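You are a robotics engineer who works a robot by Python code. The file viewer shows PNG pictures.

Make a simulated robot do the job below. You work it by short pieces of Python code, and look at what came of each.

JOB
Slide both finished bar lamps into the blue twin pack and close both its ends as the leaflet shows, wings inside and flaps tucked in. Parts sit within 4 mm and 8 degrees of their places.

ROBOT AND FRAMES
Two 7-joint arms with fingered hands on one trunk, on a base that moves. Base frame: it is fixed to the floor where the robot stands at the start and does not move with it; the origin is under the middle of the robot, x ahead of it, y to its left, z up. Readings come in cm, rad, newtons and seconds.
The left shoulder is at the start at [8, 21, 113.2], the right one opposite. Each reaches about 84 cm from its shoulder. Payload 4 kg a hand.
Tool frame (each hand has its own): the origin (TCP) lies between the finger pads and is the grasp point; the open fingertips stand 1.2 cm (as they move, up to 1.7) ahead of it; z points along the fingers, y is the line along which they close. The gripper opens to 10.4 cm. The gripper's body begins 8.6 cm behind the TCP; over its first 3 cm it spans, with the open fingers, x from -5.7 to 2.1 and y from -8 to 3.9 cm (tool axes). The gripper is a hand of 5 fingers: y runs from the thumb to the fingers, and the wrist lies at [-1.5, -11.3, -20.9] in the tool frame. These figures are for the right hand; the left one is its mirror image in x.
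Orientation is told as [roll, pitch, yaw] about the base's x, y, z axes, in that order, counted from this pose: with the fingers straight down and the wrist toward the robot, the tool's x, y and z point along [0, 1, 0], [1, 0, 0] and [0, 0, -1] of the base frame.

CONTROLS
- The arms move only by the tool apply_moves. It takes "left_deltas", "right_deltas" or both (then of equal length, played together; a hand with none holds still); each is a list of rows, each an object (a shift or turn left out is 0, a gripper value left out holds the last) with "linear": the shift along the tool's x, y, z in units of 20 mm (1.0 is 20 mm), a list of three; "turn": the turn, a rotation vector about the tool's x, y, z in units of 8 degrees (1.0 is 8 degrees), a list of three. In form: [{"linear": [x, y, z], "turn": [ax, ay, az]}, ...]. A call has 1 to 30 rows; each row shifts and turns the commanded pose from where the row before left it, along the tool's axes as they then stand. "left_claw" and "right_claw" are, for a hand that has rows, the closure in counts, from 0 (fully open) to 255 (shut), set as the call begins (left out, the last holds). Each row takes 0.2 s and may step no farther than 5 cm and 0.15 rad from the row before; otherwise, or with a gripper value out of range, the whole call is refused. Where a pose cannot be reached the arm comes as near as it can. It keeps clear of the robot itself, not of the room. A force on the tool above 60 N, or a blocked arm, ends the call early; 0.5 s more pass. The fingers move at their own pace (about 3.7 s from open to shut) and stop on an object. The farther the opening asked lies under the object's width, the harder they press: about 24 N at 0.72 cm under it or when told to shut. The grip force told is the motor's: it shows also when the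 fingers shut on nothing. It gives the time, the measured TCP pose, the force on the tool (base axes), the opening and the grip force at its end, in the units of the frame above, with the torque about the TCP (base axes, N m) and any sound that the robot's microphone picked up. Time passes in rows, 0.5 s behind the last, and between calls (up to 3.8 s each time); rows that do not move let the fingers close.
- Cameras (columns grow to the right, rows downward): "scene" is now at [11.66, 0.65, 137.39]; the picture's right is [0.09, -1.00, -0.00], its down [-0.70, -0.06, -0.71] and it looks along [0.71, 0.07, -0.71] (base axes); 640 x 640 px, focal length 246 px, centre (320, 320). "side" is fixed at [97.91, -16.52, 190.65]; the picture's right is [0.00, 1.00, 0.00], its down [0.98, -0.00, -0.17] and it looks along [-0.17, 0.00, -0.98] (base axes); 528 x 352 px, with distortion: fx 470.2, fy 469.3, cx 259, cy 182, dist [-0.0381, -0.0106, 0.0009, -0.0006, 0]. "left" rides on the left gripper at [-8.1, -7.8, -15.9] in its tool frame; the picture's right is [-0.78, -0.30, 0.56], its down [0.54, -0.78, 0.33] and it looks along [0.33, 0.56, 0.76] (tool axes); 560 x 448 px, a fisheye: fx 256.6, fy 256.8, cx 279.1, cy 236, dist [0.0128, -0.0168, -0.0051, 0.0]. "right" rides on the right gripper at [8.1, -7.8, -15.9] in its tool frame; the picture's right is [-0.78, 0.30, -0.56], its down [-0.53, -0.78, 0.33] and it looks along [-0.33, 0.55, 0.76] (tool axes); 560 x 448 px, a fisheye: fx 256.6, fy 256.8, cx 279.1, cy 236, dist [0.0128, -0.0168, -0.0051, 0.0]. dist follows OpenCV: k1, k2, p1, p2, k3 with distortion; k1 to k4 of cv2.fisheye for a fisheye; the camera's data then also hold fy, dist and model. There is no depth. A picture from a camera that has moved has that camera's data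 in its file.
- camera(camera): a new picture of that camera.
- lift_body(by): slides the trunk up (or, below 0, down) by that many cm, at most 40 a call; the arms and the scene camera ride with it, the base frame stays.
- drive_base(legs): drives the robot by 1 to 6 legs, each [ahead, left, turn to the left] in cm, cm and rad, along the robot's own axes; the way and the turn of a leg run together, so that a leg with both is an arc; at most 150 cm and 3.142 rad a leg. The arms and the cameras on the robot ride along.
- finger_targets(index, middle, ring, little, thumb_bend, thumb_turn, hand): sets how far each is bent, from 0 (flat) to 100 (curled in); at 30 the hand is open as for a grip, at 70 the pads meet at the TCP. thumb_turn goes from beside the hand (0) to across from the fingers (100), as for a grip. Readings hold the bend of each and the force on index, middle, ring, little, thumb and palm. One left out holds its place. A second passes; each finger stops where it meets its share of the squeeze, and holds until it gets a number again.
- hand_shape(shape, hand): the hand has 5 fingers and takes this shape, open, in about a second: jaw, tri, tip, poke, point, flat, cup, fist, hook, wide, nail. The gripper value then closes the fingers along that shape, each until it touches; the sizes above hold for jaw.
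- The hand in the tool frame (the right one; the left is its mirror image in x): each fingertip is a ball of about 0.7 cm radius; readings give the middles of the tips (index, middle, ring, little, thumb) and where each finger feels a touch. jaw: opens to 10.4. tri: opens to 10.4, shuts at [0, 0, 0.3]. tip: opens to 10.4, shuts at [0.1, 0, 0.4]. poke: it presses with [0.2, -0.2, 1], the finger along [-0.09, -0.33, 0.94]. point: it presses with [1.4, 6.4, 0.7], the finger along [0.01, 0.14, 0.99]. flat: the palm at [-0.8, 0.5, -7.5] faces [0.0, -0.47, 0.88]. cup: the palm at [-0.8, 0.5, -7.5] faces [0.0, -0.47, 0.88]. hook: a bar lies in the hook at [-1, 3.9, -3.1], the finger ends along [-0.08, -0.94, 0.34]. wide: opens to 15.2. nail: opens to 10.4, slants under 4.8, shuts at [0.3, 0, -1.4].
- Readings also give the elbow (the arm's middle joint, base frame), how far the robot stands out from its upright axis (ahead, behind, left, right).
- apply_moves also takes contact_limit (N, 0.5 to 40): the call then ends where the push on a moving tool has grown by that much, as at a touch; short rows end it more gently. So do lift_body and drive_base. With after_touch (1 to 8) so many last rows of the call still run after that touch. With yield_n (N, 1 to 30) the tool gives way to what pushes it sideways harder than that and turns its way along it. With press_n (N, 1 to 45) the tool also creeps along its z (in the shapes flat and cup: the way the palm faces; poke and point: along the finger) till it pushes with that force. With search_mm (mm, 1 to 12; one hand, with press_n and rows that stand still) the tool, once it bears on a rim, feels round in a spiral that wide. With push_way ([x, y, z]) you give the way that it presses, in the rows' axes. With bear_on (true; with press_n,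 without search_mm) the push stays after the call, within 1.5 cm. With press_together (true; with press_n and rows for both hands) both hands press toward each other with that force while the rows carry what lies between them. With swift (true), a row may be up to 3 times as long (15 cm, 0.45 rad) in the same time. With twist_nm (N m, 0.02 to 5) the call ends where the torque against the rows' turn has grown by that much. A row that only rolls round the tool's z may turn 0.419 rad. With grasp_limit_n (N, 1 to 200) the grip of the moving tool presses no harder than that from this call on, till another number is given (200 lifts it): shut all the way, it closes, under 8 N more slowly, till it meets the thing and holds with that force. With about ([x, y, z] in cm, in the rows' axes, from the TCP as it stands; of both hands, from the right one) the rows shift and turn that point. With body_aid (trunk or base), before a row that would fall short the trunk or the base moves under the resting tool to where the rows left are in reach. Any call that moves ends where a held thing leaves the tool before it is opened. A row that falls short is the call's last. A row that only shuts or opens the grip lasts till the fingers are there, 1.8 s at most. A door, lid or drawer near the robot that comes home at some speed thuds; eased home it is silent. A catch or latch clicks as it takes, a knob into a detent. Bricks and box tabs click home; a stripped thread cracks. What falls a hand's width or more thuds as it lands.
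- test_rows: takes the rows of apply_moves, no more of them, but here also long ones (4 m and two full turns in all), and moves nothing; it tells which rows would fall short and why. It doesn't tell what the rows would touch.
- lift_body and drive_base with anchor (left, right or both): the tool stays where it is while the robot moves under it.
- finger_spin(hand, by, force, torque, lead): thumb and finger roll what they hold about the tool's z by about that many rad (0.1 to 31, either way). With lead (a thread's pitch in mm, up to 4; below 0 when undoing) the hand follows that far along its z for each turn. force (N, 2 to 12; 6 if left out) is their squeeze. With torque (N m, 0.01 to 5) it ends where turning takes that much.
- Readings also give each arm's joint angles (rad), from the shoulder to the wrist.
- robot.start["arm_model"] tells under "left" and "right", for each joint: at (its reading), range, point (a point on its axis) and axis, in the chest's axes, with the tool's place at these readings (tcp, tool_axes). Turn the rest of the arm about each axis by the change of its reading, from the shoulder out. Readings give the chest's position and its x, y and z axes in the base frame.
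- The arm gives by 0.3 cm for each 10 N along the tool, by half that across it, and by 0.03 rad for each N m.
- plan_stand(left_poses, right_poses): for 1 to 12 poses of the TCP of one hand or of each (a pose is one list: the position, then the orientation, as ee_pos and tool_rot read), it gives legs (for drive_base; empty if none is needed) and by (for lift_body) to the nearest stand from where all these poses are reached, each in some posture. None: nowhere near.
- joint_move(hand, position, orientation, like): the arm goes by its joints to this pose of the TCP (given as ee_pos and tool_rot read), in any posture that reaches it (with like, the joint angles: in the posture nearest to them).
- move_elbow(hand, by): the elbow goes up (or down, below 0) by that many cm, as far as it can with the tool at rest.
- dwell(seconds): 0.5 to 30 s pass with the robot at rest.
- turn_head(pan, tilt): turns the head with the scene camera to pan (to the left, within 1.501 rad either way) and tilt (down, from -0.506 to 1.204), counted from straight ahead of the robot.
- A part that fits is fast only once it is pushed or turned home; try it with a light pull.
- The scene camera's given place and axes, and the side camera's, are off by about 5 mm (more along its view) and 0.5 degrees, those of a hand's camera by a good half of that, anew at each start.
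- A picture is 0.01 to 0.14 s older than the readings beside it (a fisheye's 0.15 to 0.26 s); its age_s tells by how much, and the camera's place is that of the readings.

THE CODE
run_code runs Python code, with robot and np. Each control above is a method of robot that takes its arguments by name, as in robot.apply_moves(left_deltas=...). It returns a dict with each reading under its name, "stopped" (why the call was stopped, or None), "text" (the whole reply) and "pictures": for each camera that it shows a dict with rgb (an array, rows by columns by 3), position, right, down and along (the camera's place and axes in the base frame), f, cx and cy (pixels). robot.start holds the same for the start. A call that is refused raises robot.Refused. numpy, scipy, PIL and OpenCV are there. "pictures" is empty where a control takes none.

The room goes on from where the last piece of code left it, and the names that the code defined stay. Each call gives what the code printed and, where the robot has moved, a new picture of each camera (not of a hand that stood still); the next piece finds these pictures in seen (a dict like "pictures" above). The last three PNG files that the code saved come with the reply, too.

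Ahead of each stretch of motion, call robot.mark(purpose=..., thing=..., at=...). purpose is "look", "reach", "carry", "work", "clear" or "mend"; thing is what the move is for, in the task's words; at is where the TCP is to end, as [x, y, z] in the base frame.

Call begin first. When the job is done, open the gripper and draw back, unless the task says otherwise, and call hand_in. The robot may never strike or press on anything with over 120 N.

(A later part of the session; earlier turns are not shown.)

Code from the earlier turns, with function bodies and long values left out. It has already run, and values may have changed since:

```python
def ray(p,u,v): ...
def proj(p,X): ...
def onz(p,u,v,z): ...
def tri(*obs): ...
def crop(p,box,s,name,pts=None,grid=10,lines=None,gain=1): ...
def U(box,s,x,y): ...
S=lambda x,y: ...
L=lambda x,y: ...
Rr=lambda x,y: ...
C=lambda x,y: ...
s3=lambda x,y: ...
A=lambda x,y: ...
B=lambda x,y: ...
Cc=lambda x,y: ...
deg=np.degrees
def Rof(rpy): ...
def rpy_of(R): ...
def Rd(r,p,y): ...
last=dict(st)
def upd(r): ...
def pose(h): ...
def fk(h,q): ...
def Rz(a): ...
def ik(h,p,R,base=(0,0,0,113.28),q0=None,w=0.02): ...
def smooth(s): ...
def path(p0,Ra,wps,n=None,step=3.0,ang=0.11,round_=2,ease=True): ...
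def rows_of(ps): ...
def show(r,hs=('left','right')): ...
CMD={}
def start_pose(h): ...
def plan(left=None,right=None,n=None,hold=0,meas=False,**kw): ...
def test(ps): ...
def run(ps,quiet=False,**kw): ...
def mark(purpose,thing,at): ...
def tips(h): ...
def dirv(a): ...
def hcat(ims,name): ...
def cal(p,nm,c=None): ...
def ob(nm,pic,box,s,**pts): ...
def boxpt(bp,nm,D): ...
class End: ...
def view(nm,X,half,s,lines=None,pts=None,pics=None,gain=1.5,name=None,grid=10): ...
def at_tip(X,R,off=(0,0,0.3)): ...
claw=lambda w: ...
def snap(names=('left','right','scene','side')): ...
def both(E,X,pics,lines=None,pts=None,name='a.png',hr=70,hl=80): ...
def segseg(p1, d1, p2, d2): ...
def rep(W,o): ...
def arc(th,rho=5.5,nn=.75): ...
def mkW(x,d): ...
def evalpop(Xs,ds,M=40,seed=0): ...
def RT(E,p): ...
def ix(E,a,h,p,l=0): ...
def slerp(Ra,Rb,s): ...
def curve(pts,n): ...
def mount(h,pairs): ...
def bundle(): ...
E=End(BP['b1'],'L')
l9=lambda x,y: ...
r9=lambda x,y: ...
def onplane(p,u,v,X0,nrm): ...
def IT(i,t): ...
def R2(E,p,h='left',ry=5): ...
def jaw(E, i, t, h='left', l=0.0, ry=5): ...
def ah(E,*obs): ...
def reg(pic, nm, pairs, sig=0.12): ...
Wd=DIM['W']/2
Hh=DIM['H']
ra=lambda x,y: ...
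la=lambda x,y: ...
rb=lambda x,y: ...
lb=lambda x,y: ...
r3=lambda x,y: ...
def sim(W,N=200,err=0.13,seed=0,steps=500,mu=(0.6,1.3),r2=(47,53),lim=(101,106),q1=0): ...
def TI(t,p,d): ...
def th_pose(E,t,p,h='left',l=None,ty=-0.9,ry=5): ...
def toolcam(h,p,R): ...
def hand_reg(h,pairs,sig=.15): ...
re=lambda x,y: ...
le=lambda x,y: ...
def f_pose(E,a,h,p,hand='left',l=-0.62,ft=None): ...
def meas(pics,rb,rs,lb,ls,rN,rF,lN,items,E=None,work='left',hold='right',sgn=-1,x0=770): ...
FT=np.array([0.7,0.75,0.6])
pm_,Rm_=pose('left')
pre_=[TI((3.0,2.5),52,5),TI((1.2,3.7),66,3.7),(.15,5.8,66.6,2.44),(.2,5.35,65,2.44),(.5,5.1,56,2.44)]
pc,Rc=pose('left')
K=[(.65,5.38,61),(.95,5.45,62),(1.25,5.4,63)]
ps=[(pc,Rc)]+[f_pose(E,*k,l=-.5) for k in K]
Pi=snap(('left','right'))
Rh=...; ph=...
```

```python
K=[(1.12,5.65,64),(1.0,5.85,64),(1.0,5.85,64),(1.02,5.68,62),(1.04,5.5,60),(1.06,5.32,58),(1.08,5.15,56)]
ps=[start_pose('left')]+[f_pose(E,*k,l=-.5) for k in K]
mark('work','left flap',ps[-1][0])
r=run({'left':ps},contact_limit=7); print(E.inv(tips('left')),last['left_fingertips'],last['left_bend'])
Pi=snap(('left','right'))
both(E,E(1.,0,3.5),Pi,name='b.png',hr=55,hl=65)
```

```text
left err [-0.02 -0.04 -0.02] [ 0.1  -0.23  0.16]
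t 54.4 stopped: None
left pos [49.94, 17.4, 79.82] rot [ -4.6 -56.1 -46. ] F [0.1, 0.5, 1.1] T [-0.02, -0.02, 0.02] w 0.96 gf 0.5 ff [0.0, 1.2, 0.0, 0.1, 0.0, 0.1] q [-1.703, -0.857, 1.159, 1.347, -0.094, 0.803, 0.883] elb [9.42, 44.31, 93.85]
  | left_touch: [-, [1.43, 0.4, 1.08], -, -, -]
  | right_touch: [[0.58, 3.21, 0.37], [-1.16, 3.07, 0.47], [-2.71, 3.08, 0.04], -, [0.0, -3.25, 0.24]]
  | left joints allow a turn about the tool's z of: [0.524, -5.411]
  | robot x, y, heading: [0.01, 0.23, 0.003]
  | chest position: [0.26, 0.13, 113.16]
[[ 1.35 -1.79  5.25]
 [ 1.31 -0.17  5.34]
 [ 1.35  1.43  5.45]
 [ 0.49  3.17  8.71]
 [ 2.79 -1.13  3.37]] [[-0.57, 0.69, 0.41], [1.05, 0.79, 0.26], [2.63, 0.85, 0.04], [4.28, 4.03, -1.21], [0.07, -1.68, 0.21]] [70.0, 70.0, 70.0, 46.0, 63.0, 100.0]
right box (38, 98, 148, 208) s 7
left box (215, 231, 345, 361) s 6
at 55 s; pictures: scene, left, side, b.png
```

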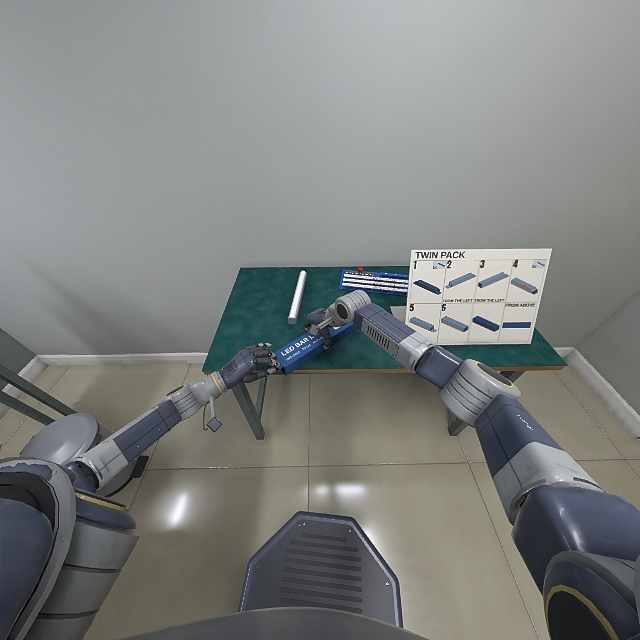

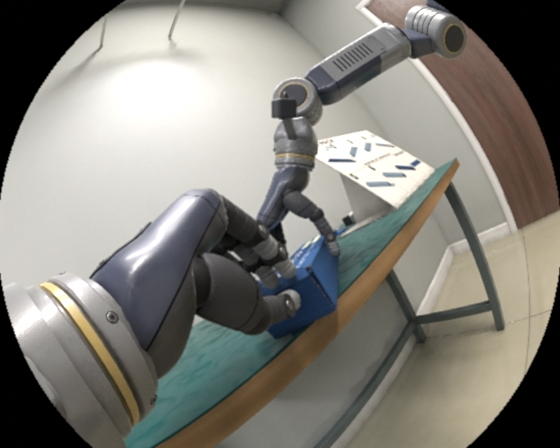

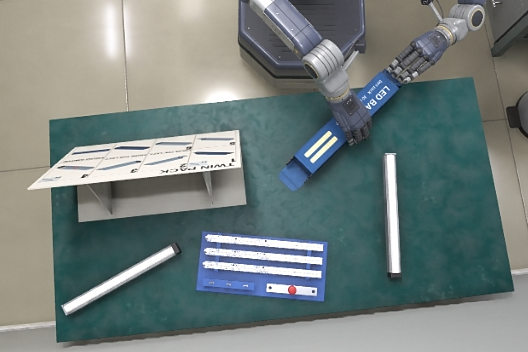

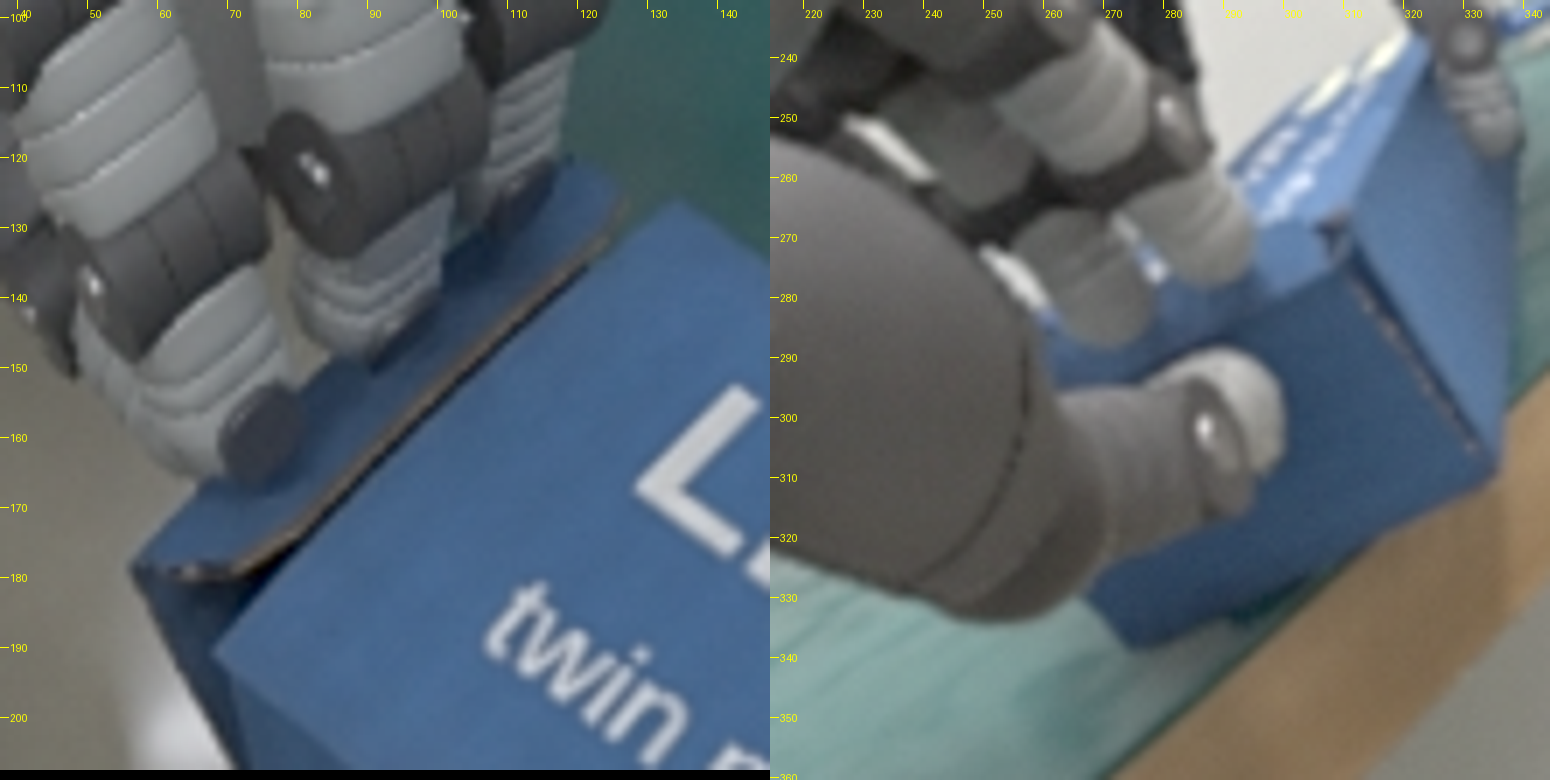

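```python
ph,Rh=meas(Pi,(38,98),7,(215,231),6,(210,650),(680,197),[((0,-Wd,Hh),(1350,208)),((.2,-3.2,.1),(1497,472))],dict(crease=((131,568),(1335,270)),tip=((430,395),(1262,232)),index=((232,412),(1207,235)),middle=((367,298),(1103,300))))
print('F reg',E.inv(ph+Rh@FT),'cmd',E.inv(CMD['left'][0]+CMD['left'][1]@FT))
```

```text
shifts [0.06 0.09 0.04] [ 0.09  0.04 -0.  ]
crease [1.45 4.02]
tip [0.04 4.73]
index [1.12 5.19]
middle [1.07 5.11]
t1 72.18191826329792 phi 153.21579156797938 len 1.5824729983169796
[[ 1.44 -1.73  5.26]
 [ 1.4  -0.11  5.35]
 [ 1.43  1.49  5.45]
 [ 0.58  3.23  8.71]
 [ 2.89 -1.07  3.37]]
F reg [ 1.16 -0.48  5.14] cmd [ 1.08 -0.5   5.15]
at 55 s; pictures: none, as the robot has not moved
```

```python
K=[(1.14,4.98,54),(1.19,4.8,52.5),(1.22,4.63,51)]
ps=[start_pose('left')]+[f_pose(E,*k,l=-.5) for k in K]
mark('work','left flap',ps[-1][0])
r=run({'left':ps},contact_limit=8); print(E.inv(tips('left')),last['left_fingertips'],last['left_bend'])
Pj=snap(('left','right'))
both(E,E(1.,0,3.5),Pj,name='b.png',hr=55,hl=65)
```

```text
left err [ 0.13 -0.05 -0.09] [ 0.01 -0.   -0.06]
t 55.6 stopped: None
left pos [49.98, 17.5, 79.31] rot [ -5.  -51.  -45.8] F [-0.1, 1.0, 1.9] T [0.02, 0.02, 0.04] w 0.96 gf 0.6 ff [0.0, 1.0, 0.0, 0.1, 0.1, 0.1] q [-1.71, -0.908, 1.145, 1.4, -0.136, 0.707, 0.956] elb [9.55, 45.1, 95.4]
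  | left_touch: [-, [1.46, 0.36, 1.09], -, -, -]
  | right_touch: [[0.63, 3.21, 0.34], [-1.15, 3.1, 0.41], [-2.71, 3.14, 0.1], -, [0.04, -3.35, 0.32]]
  | left joints allow a turn about the tool's z of: [0.524, -5.411]
  | robot x, y, heading: [0.01, 0.23, 0.003]
  | chest position: [0.24, -0.0, 113.08]
[[ 1.37 -1.69  4.68]
 [ 1.31 -0.07  4.76]
 [ 1.33  1.53  4.86]
 [ 0.19  3.28  8.03]
 [ 2.97 -1.04  2.93]] [[-0.57, 0.69, 0.41], [1.05, 0.79, 0.26], [2.63, 0.85, 0.04], [4.28, 4.03, -1.21], [0.07, -1.68, 0.21]] [70.0, 70.0, 70.0, 46.0, 63.0, 100.0]
right box (38, 98, 148, 208) s 7
left box (212, 222, 342, 352) s 6
at 56 s; pictures: scene, left, side, b.png
```

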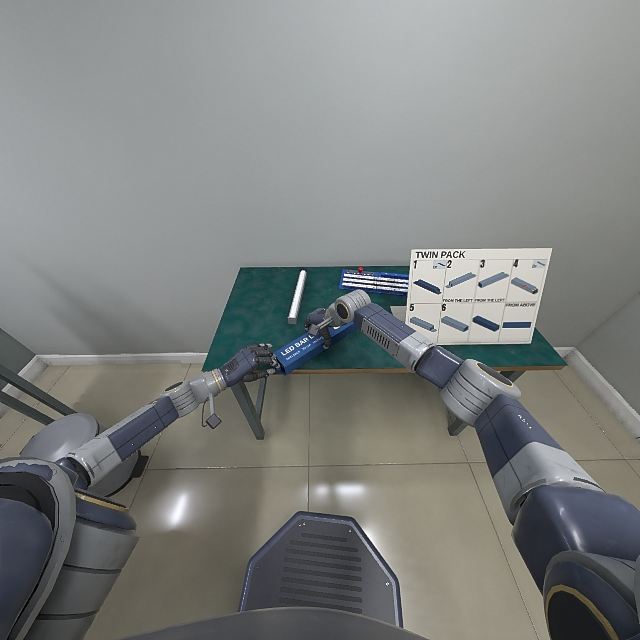

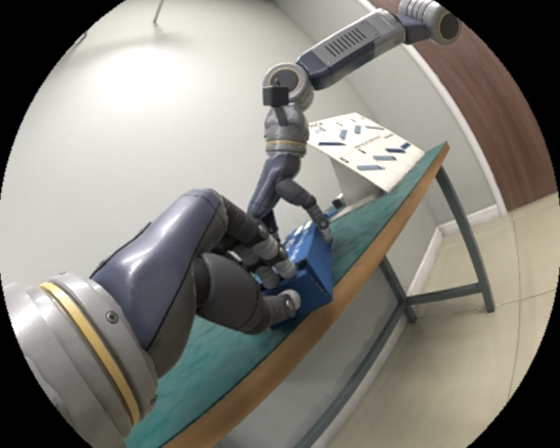

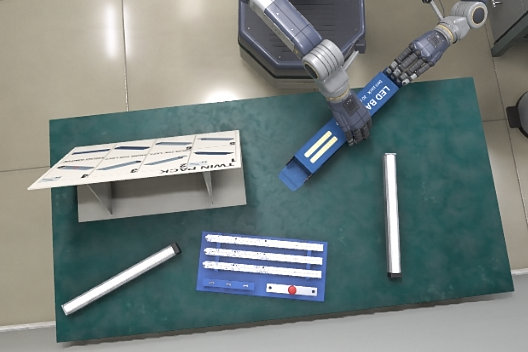

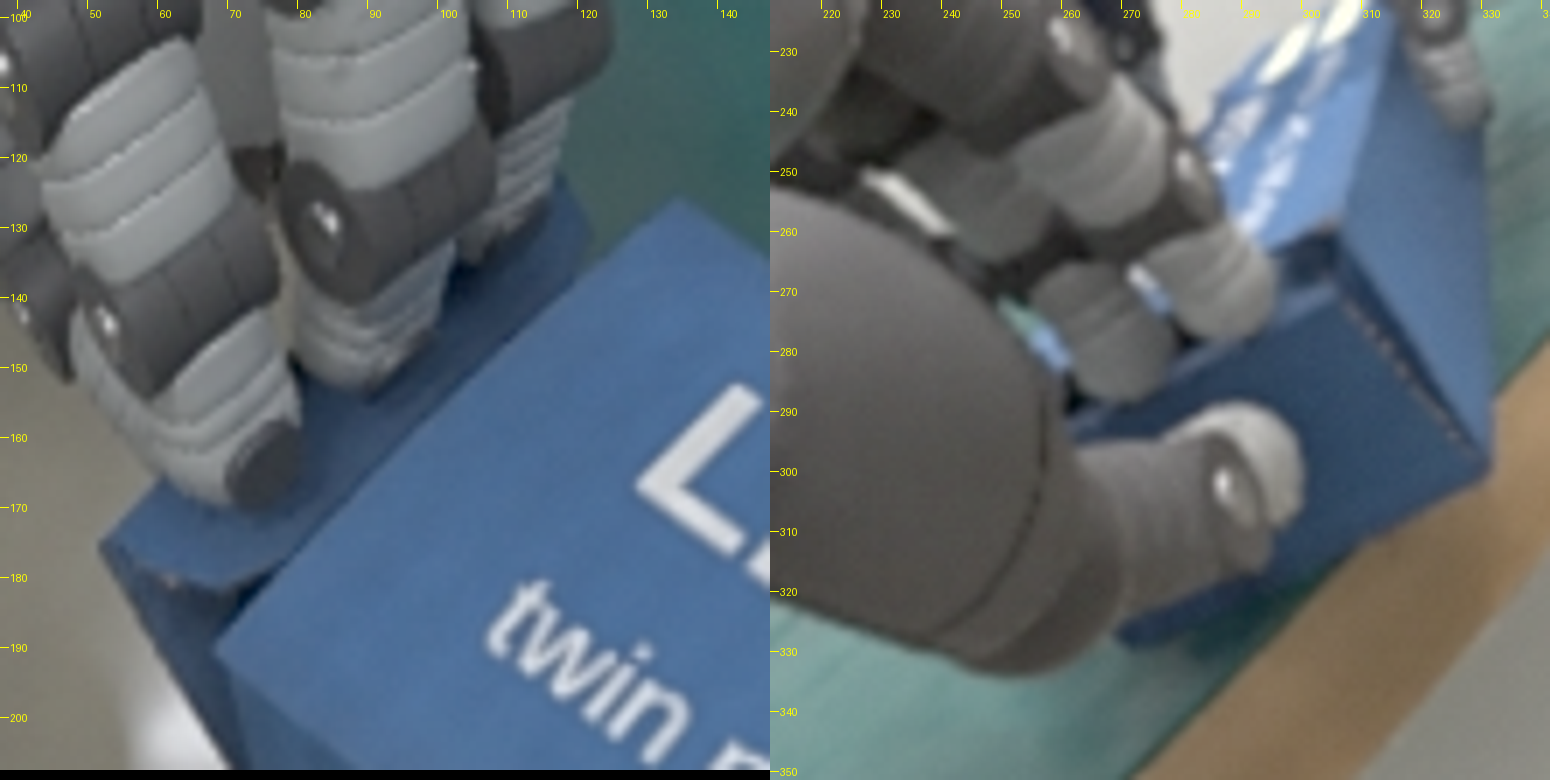

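```python
K=[(.92,4.7,53),(.64,4.85,56),(.38,5.15,58),(.05,5.42,58),(-.25,5.5,58)]
ps=[start_pose('left')]+[f_pose(E,*k,l=-.5) for k in K]
mark('work','left flap',ps[-1][0])
r=run({'left':ps},contact_limit=7); print(E.inv(tips('left')),last['left_fingertips'],last['left_bend'])
Pk=snap(('left','right'))
both(E,E(1.,0,3.5),Pk,name='b.png',hr=55,hl=65)
```

```text
left err [-0.13 -0.01 -0.04] [0.14 0.13 0.17]
t 57.3 stopped: None
left pos [50.77, 16.47, 80.11] rot [ -5.  -57.8 -45.6] F [-3.1, 3.7, -0.7] T [0.1, 0.09, -0.01] w 1.17 gf 2.0 ff [0.0, 0.1, 0.0, 0.0, 4.7, 0.1] q [-1.735, -0.815, 1.206, 1.323, -0.113, 0.81, 0.887] elb [9.78, 43.26, 93.21]
  | left_touch: [-, -, -, -, [-0.01, -1.5, 0.68]]
  | right_touch: [[0.47, 3.27, 0.43], [-1.21, 3.09, 0.35], [-2.82, 3.08, 0.0], -, [-0.09, -3.31, 0.31]]
  | left joints allow a turn about the tool's z of: [0.349, -5.411]
  | robot x, y, heading: [0.01, 0.23, 0.003]
  | chest position: [0.25, 0.01, 113.08]
[[ 0.12 -1.84  5.56]
 [ 0.18 -0.07  5.43]
 [ 0.12  1.38  5.75]
 [-0.64  3.13  9.02]
 [ 1.64 -1.45  3.34]] [[-0.57, 0.69, 0.41], [1.2, 0.55, 0.28], [2.63, 0.85, 0.04], [4.28, 4.03, -1.21], [-0.18, -2.0, 0.27]] [70.0, 70.0, 70.0, 46.0, 63.0, 100.0]
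right box (35, 95, 145, 205) s 7
left box (212, 239, 342, 369) s 6
at 57 s; pictures: scene, left, side, b.png
```

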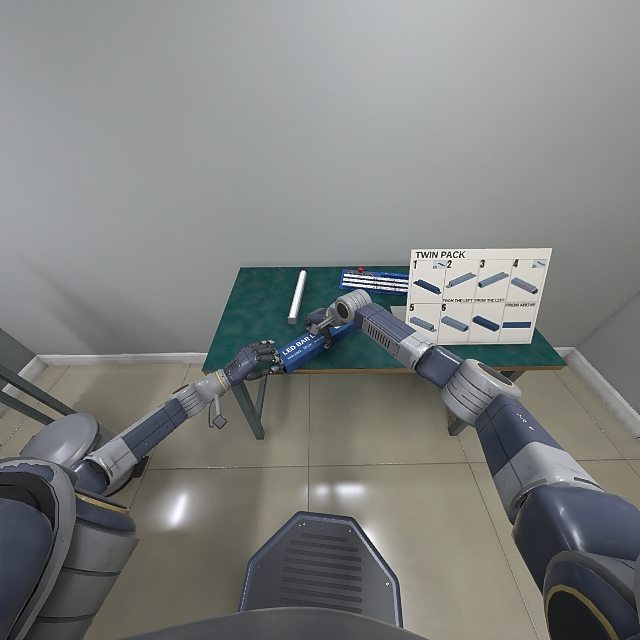

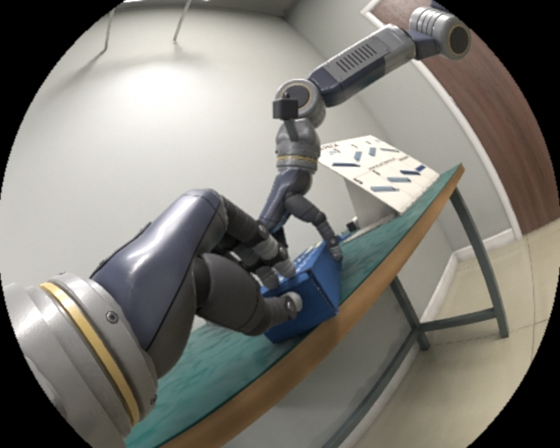

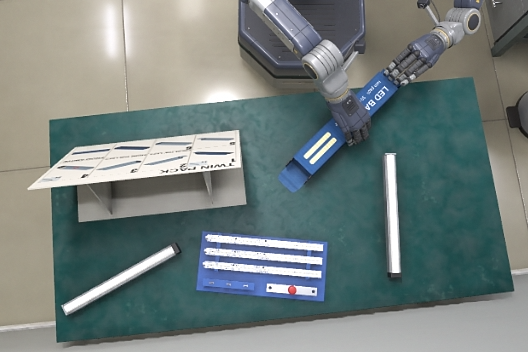

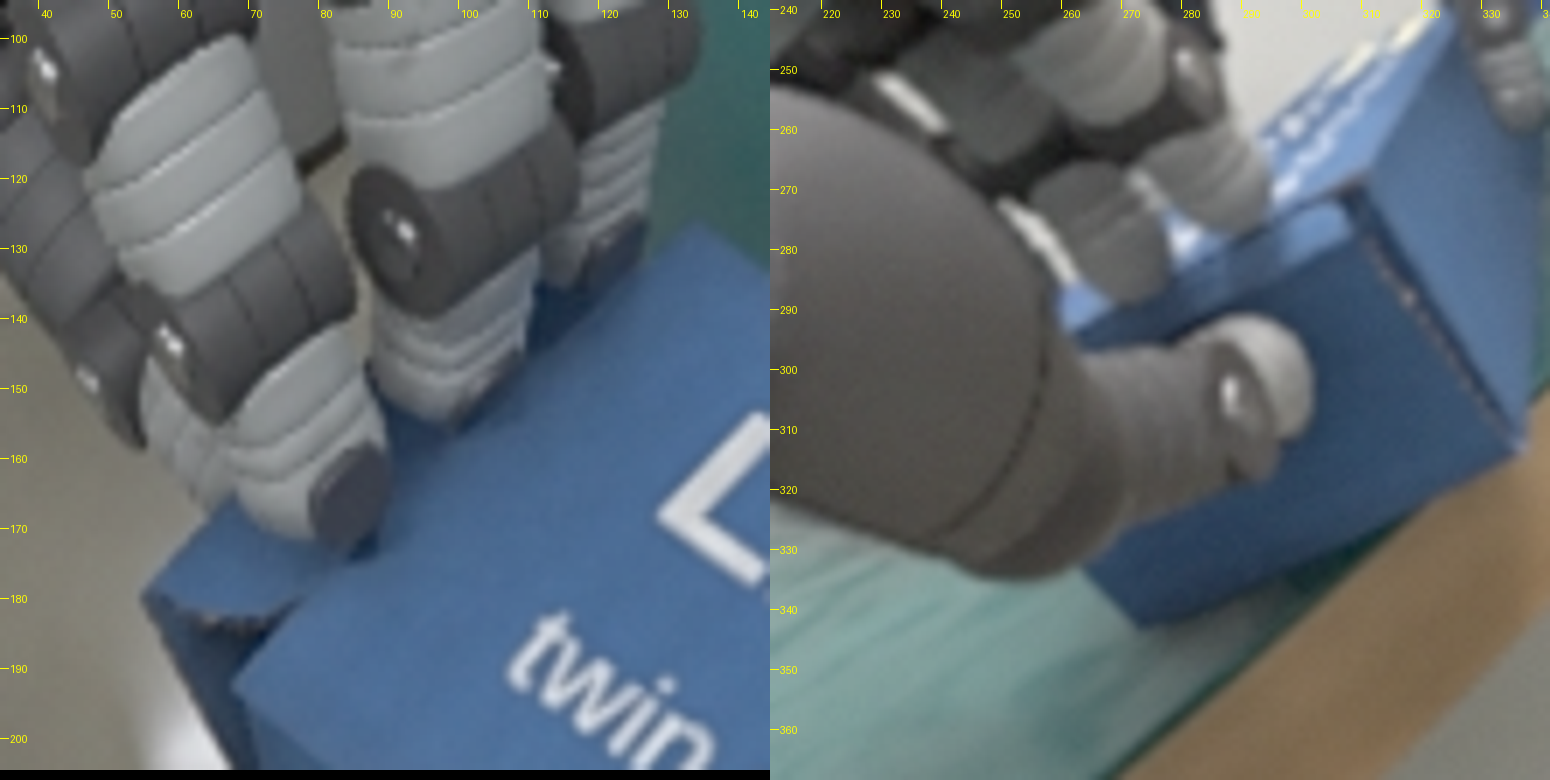

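```python
print(last['right_ee_pos'],deg(last['right_tool_rot']),last['right_ft_force'],last['right_wrist_torque'])
kR=cal(Pk['right'],'right'); kL=cal(Pk['left'],'left'); kL2=toolcam('left',*pose('left'))
rk=lambda x,y:(kR,*U((35,95),7,x,y))
for c_ in(kL,kL2):
    lk=lambda x,y:(c_,*U((212,239),6,x-770,y))
    print('corner',E.inv(tri(rk(232,688),lk(1366,178))[0]),'crease',E.inv(tri(rk(140,597),lk(1360,235))[0]),'tip',ah(E,rk(320,590),lk(1290,212)),'mid',ah(E,rk(440,365),lk(1117,255)))
hcat([crop(Pk['right'],(50,160,100,205),16,None,gain=1.8),crop(Pk['left'],(275,255,325,300),16,None,gain=2)],'a.png')
hcat([crop(Pj['right'],(50,160,100,205),16,None,gain=1.8),crop(Pj['left'],(275,245,325,290),16,None,gain=2)],'b.png')
view('side',E(0,0,3),25,16,name='c.png',gain=1.2)
```

```text
[62.77, 5.99, 77.73] [-0.17  0.11 45.66] [3.5, -3.7, -0.4] [0.02, -0.01, 0.06]
corner [-0.5  -3.43  4.5 ] crease [ 1.05 -3.31  4.14] tip [-0.59  4.62] mid [-0.18  5.28]
corner [-0.57 -3.49  4.64] crease [ 0.96 -3.37  4.27] tip [-0.66  4.75] mid [-0.25  5.42]
side box (363, 56, 413, 106) s 16
at 57 s; pictures: a.png, b.png, c.png
```

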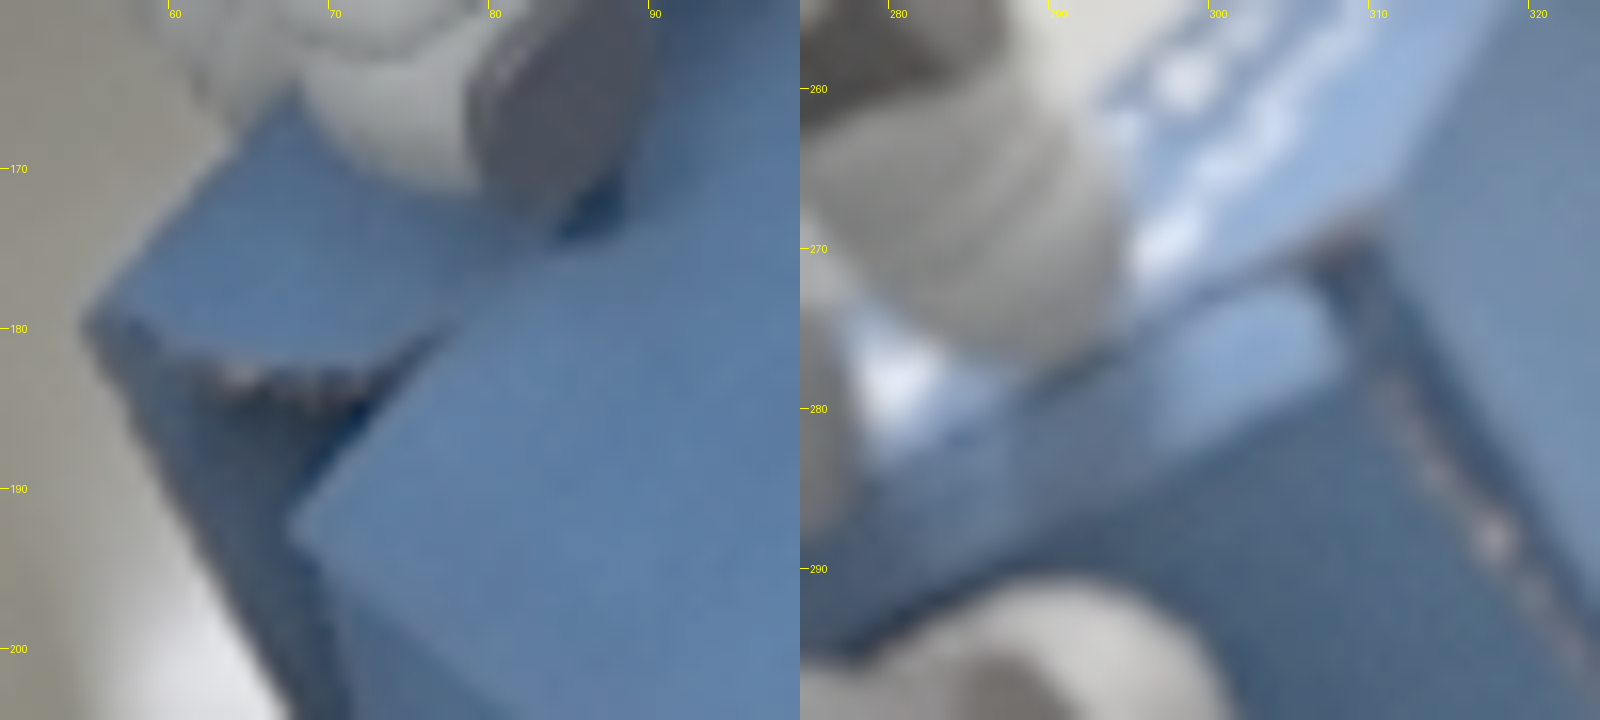

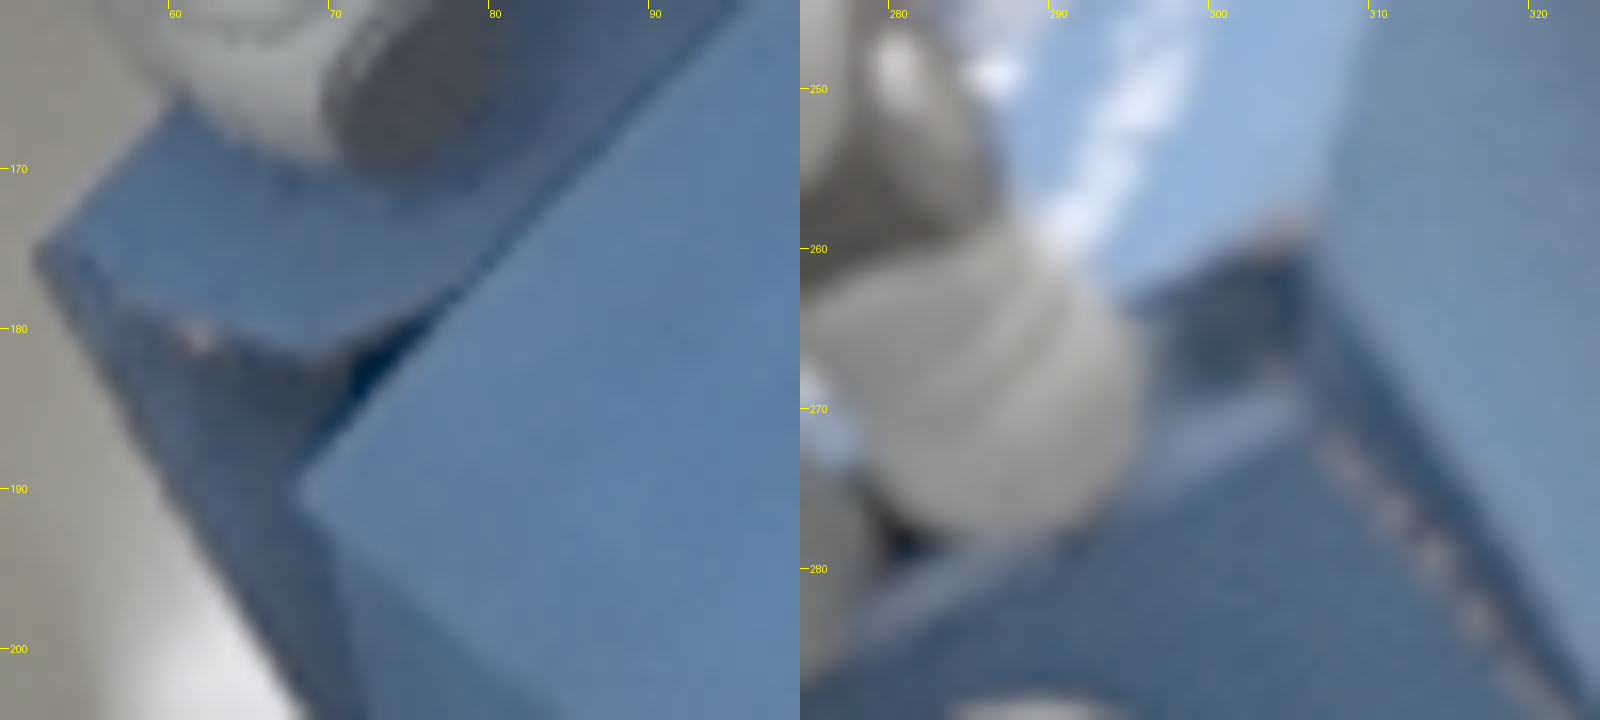

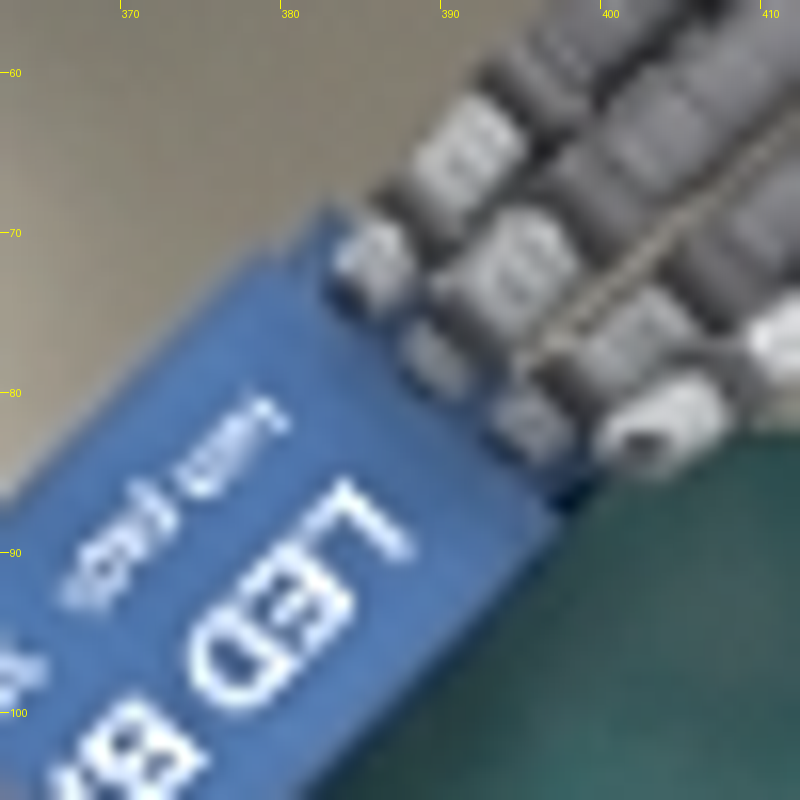

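```python
K=[(.15,5.3,60),(.55,5.08,62),(.88,4.85,63),(1.0,4.68,63),(1.02,4.55,63),(.82,4.56,63),(.6,4.6,63)]
ps=[start_pose('left')]+[f_pose(E,*k,l=-.5) for k in K]
rr=test({'left':ps+[f_pose(E,*k,l=-.5) for k in[(.4,4.95,63),(.1,5.35,63),(-.8,5.6,63)]]})
if rr['text'].startswith('every'):
    mark('mend','left flap',ps[-1][0])
    r=run({'left':ps},contact_limit=10); print(E.inv(tips('left')),last['left_fingertips'],last['left_bend'],last['right_ft_force'])
    Pl=snap(('left','right'))
    both(E,E(1.,0,3.5),Pl,name='b.png',hr=55,hl=65)
```

```text
n 10 every row is in reach
left fingertips at the last pose, as now bent (base frame): [[51.2, 15.2, 80.5], [52.5, 16.4, 80.4], [53.6, 17.5, 80.7], [55.2, 18.3, 84.0], [50.7, 16.4, 78.2]]
left err [-0.11  0.03  0.01] [ 0.25 -0.13  0.34]
t 59.0 stopped: None
left pos [50.22, 17.1, 79.18] rot [ -4.4 -62.9 -46. ] F [-0.3, 0.8, 0.6] T [0.04, -0.02, -0.02] w 0.99 gf 0.5 ff [0.3, 1.1, 0.0, 0.0, 0.0, 0.0] q [-1.724, -0.74, 1.225, 1.218, -0.103, 0.956, 0.817] elb [9.29, 41.94, 91.29]
  | left_touch: [-, [1.12, 0.12, 0.57], -, -, -]
  | right_touch: [[0.55, 3.25, 0.39], [-1.2, 3.08, 0.45], [-2.73, 3.1, -0.03], -, [-0.01, -3.32, 0.34]]
  | left joints allow a turn about the tool's z of: [0.349, -3.316]
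  | robot x, y, heading: [0.01, 0.23, 0.003]
  | chest position: [0.24, -0.0, 113.08]
[[ 0.99 -1.8   4.69]
 [ 0.99 -0.16  4.61]
 [ 1.01  1.42  4.89]
 [ 0.56  3.16  8.23]
 [ 2.11 -1.14  2.62]] [[-0.57, 0.69, 0.41], [1.07, 0.62, 0.31], [2.63, 0.85, 0.04], [4.28, 4.03, -1.21], [0.08, -1.66, 0.3]] [70.0, 70.0, 70.0, 46.0, 63.0, 100.0] [-0.5, -1.2, 0.2]
right box (38, 98, 148, 208) s 7
left box (208, 225, 338, 355) s 6
at 59 s; pictures: scene, left, side, b.png
```

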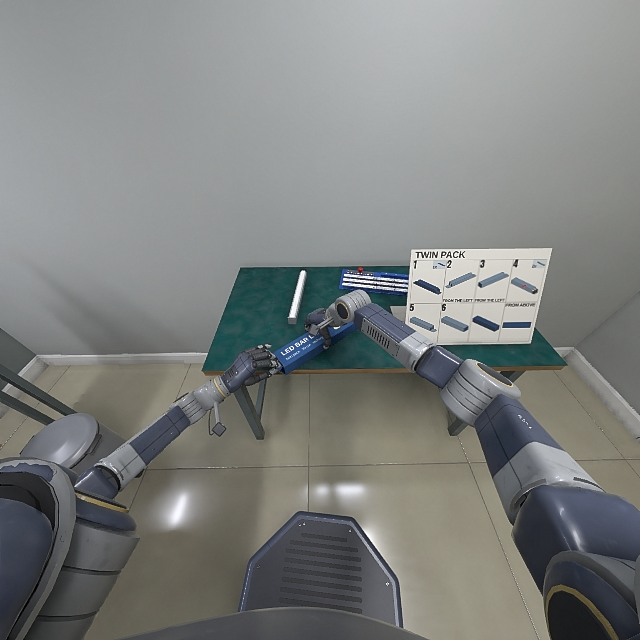

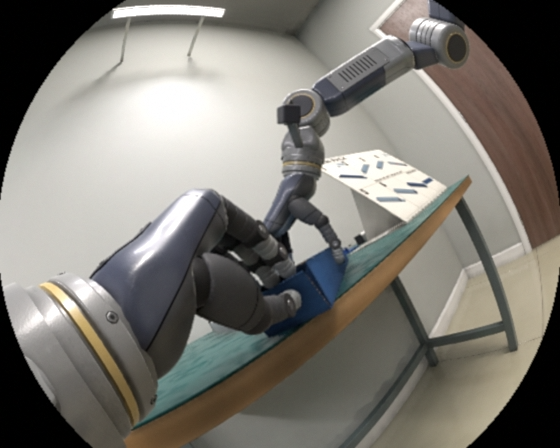

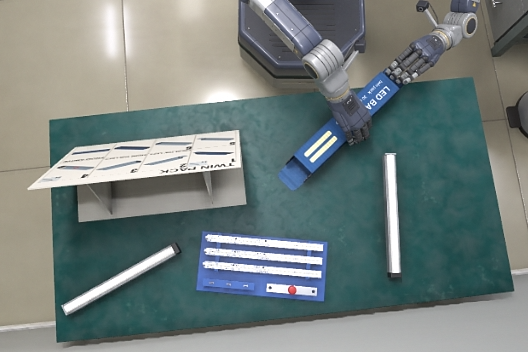

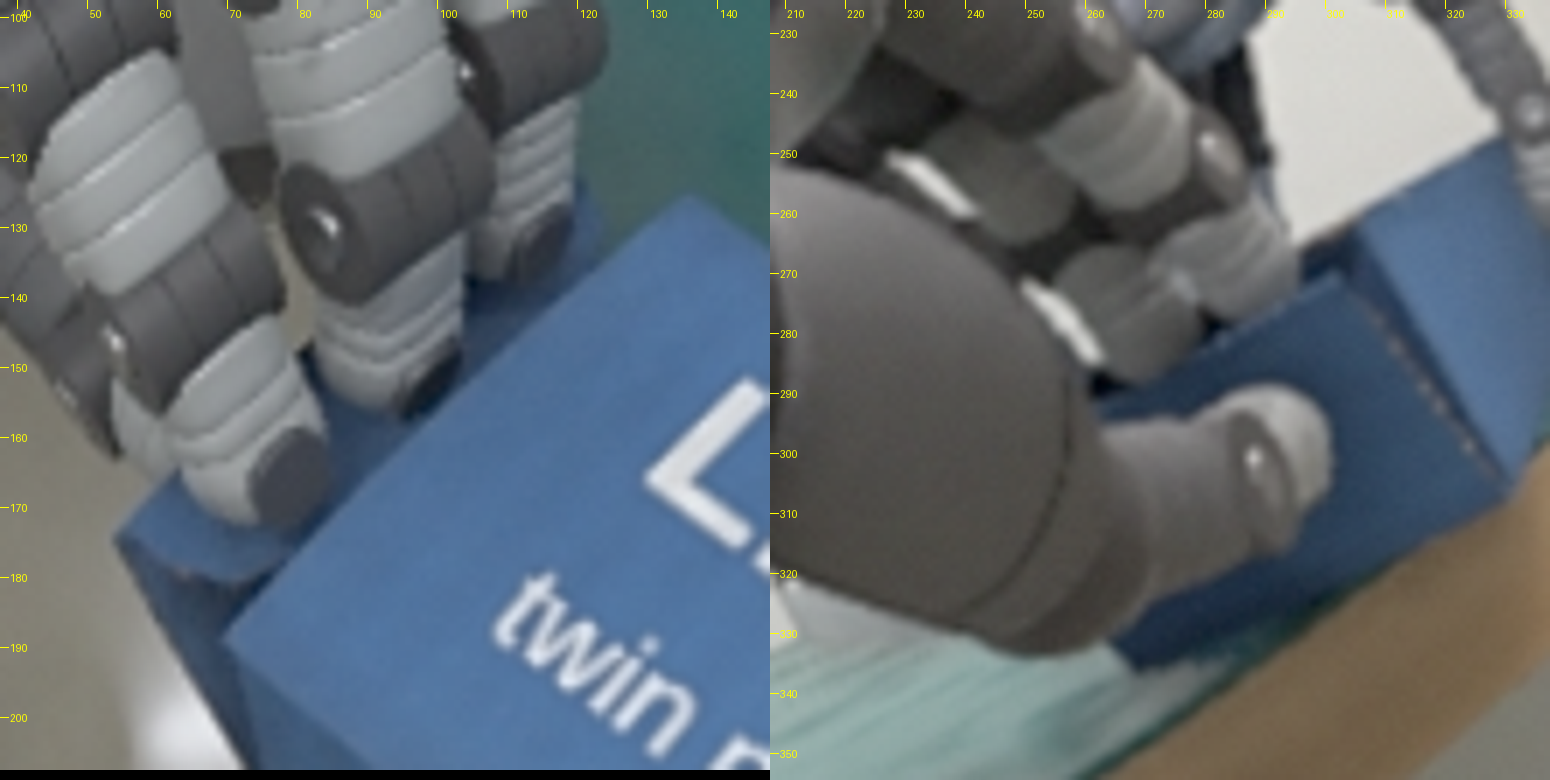

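```python
kR=cal(Pl['right'],'right'); rk=lambda x,y:(kR,*U((38,98),7,x,y))
for c_ in(cal(Pl['left'],'left'),toolcam('left',*pose('left')),toolcam('left',*CMD['left'])):
    lk=lambda x,y:(c_,*U((208,225),6,x-770,y))
    e=ah(E,rk(222,638),lk(1360,213))
    print('edge',e,'rel: crease',ah(E,rk(113,538),lk(1340,280))-e,'mid',ah(E,rk(388,352),lk(1140,332))-e,'idx',ah(E,rk(258,458),lk(1245,268))-e)
```

```text
edge [0.06 4.32] rel: crease [ 1.95 -0.59] mid [0.83 0.07] idx [0.96 0.12]
edge [-0.08  4.6 ] rel: crease [ 1.92 -0.6 ] mid [0.81 0.07] idx [0.94 0.12]
edge [-0.08  4.61] rel: crease [ 1.92 -0.6 ] mid [0.82 0.06] idx [0.94 0.11]
at 59 s; pictures: none, as the robot has not moved
```

```python
for pe in (75,73,71,69):
    K=[(.57,4.68,63+(pe-63)/3),(.53,4.78,63+2*(pe-63)/3),(.48,4.9,pe)]
    ps=[start_pose('left')]+[f_pose(E,*k,l=-.5) for k in K]
    rr=test({'left':ps+[f_pose(E,*k,l=-.5) for k in[(.3,5.25,pe-1),(-.05,5.55,pe-3),(-.8,5.7,63)]]})
    if rr['text'].startswith('every'): break
print(pe)
```

```text
n 6 every row is in reach
left fingertips at the last pose, as now bent (base frame): [[51.2, 15.2, 80.6], [52.5, 16.3, 80.6], [53.6, 17.5, 80.8], [55.2, 18.3, 84.1], [50.9, 16.4, 78.5]]
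75
at 59 s; pictures: scene, side
```

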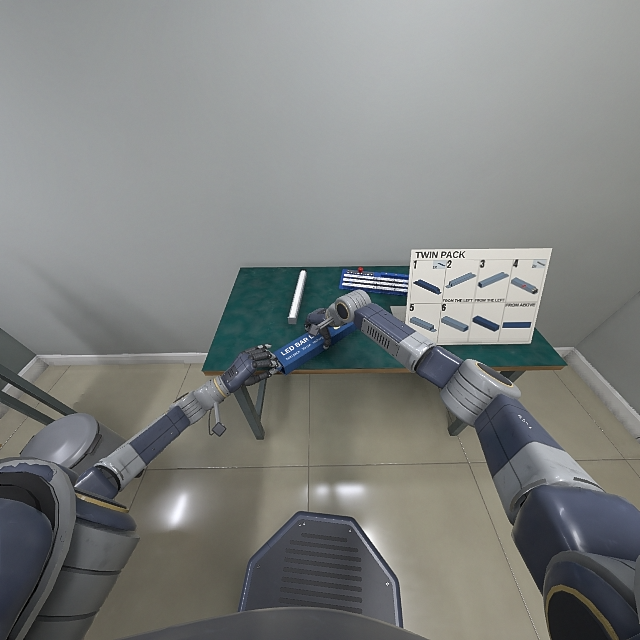

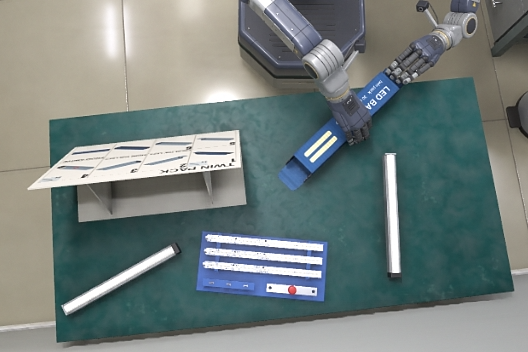

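```python
K=[(.57,4.66,67),(.52,4.76,71),(.46,4.88,75)]
ps=[start_pose('left')]+[f_pose(E,*k,l=-.5) for k in K]
mark('work','left flap',ps[-1][0])
r=run({'left':ps},contact_limit=9); print(E.inv(tips('left')),last['left_fingertips'],last['left_bend'],last['right_ft_force'])
Pm=snap(('left','right'))
both(E,E(1.,0,3.5),Pm,name='b.png',hr=55,hl=65)
```

```text
left err [ 0.01  0.   -0.04] [0.21 0.2  0.29]
t 60.1 stopped: None
left pos [50.5, 16.9, 79.23] rot [ -5.  -74.7 -45.5] F [-2.3, 1.6, 1.2] T [0.03, 0.04, -0.01] w 1.03 gf 2.5 ff [1.2, 0.9, 0.1, 0.0, 2.8, 0.0] q [-1.836, -0.621, 1.349, 1.002, -0.042, 1.225, 0.716] elb [10.88, 38.74, 88.84]
  | left_touch: [[-0.55, 0.18, 0.57], [1.06, 0.21, 0.56], -, -, [0.37, -1.7, 1.08]]
  | right_touch: [[0.51, 3.13, 0.43], [-1.08, 3.05, 0.37], [-2.63, 3.12, 0.02], -, [-0.02, -3.31, 0.35]]
  | left joints allow a turn about the tool's z of: [0.0, -4.363]
  | robot x, y, heading: [0.01, 0.23, 0.003]
  | chest position: [0.24, -0.0, 113.08]
[[ 0.72 -1.71  4.84]
 [ 0.59  0.01  4.96]
 [ 0.82  1.48  5.04]
 [ 1.05  3.23  8.4 ]
 [ 1.48 -1.17  2.52]] [[-0.54, 0.68, 0.45], [1.18, 0.83, 0.4], [2.63, 0.85, 0.04], [4.28, 4.03, -1.21], [-0.01, -1.76, 0.28]] [69.0, 70.0, 70.0, 46.0, 63.0, 100.0] [0.9, -0.7, -0.3]
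right box (38, 99, 148, 209) s 7
left box (209, 227, 339, 357) s 6
at 60 s; pictures: scene, left, side, b.png
```

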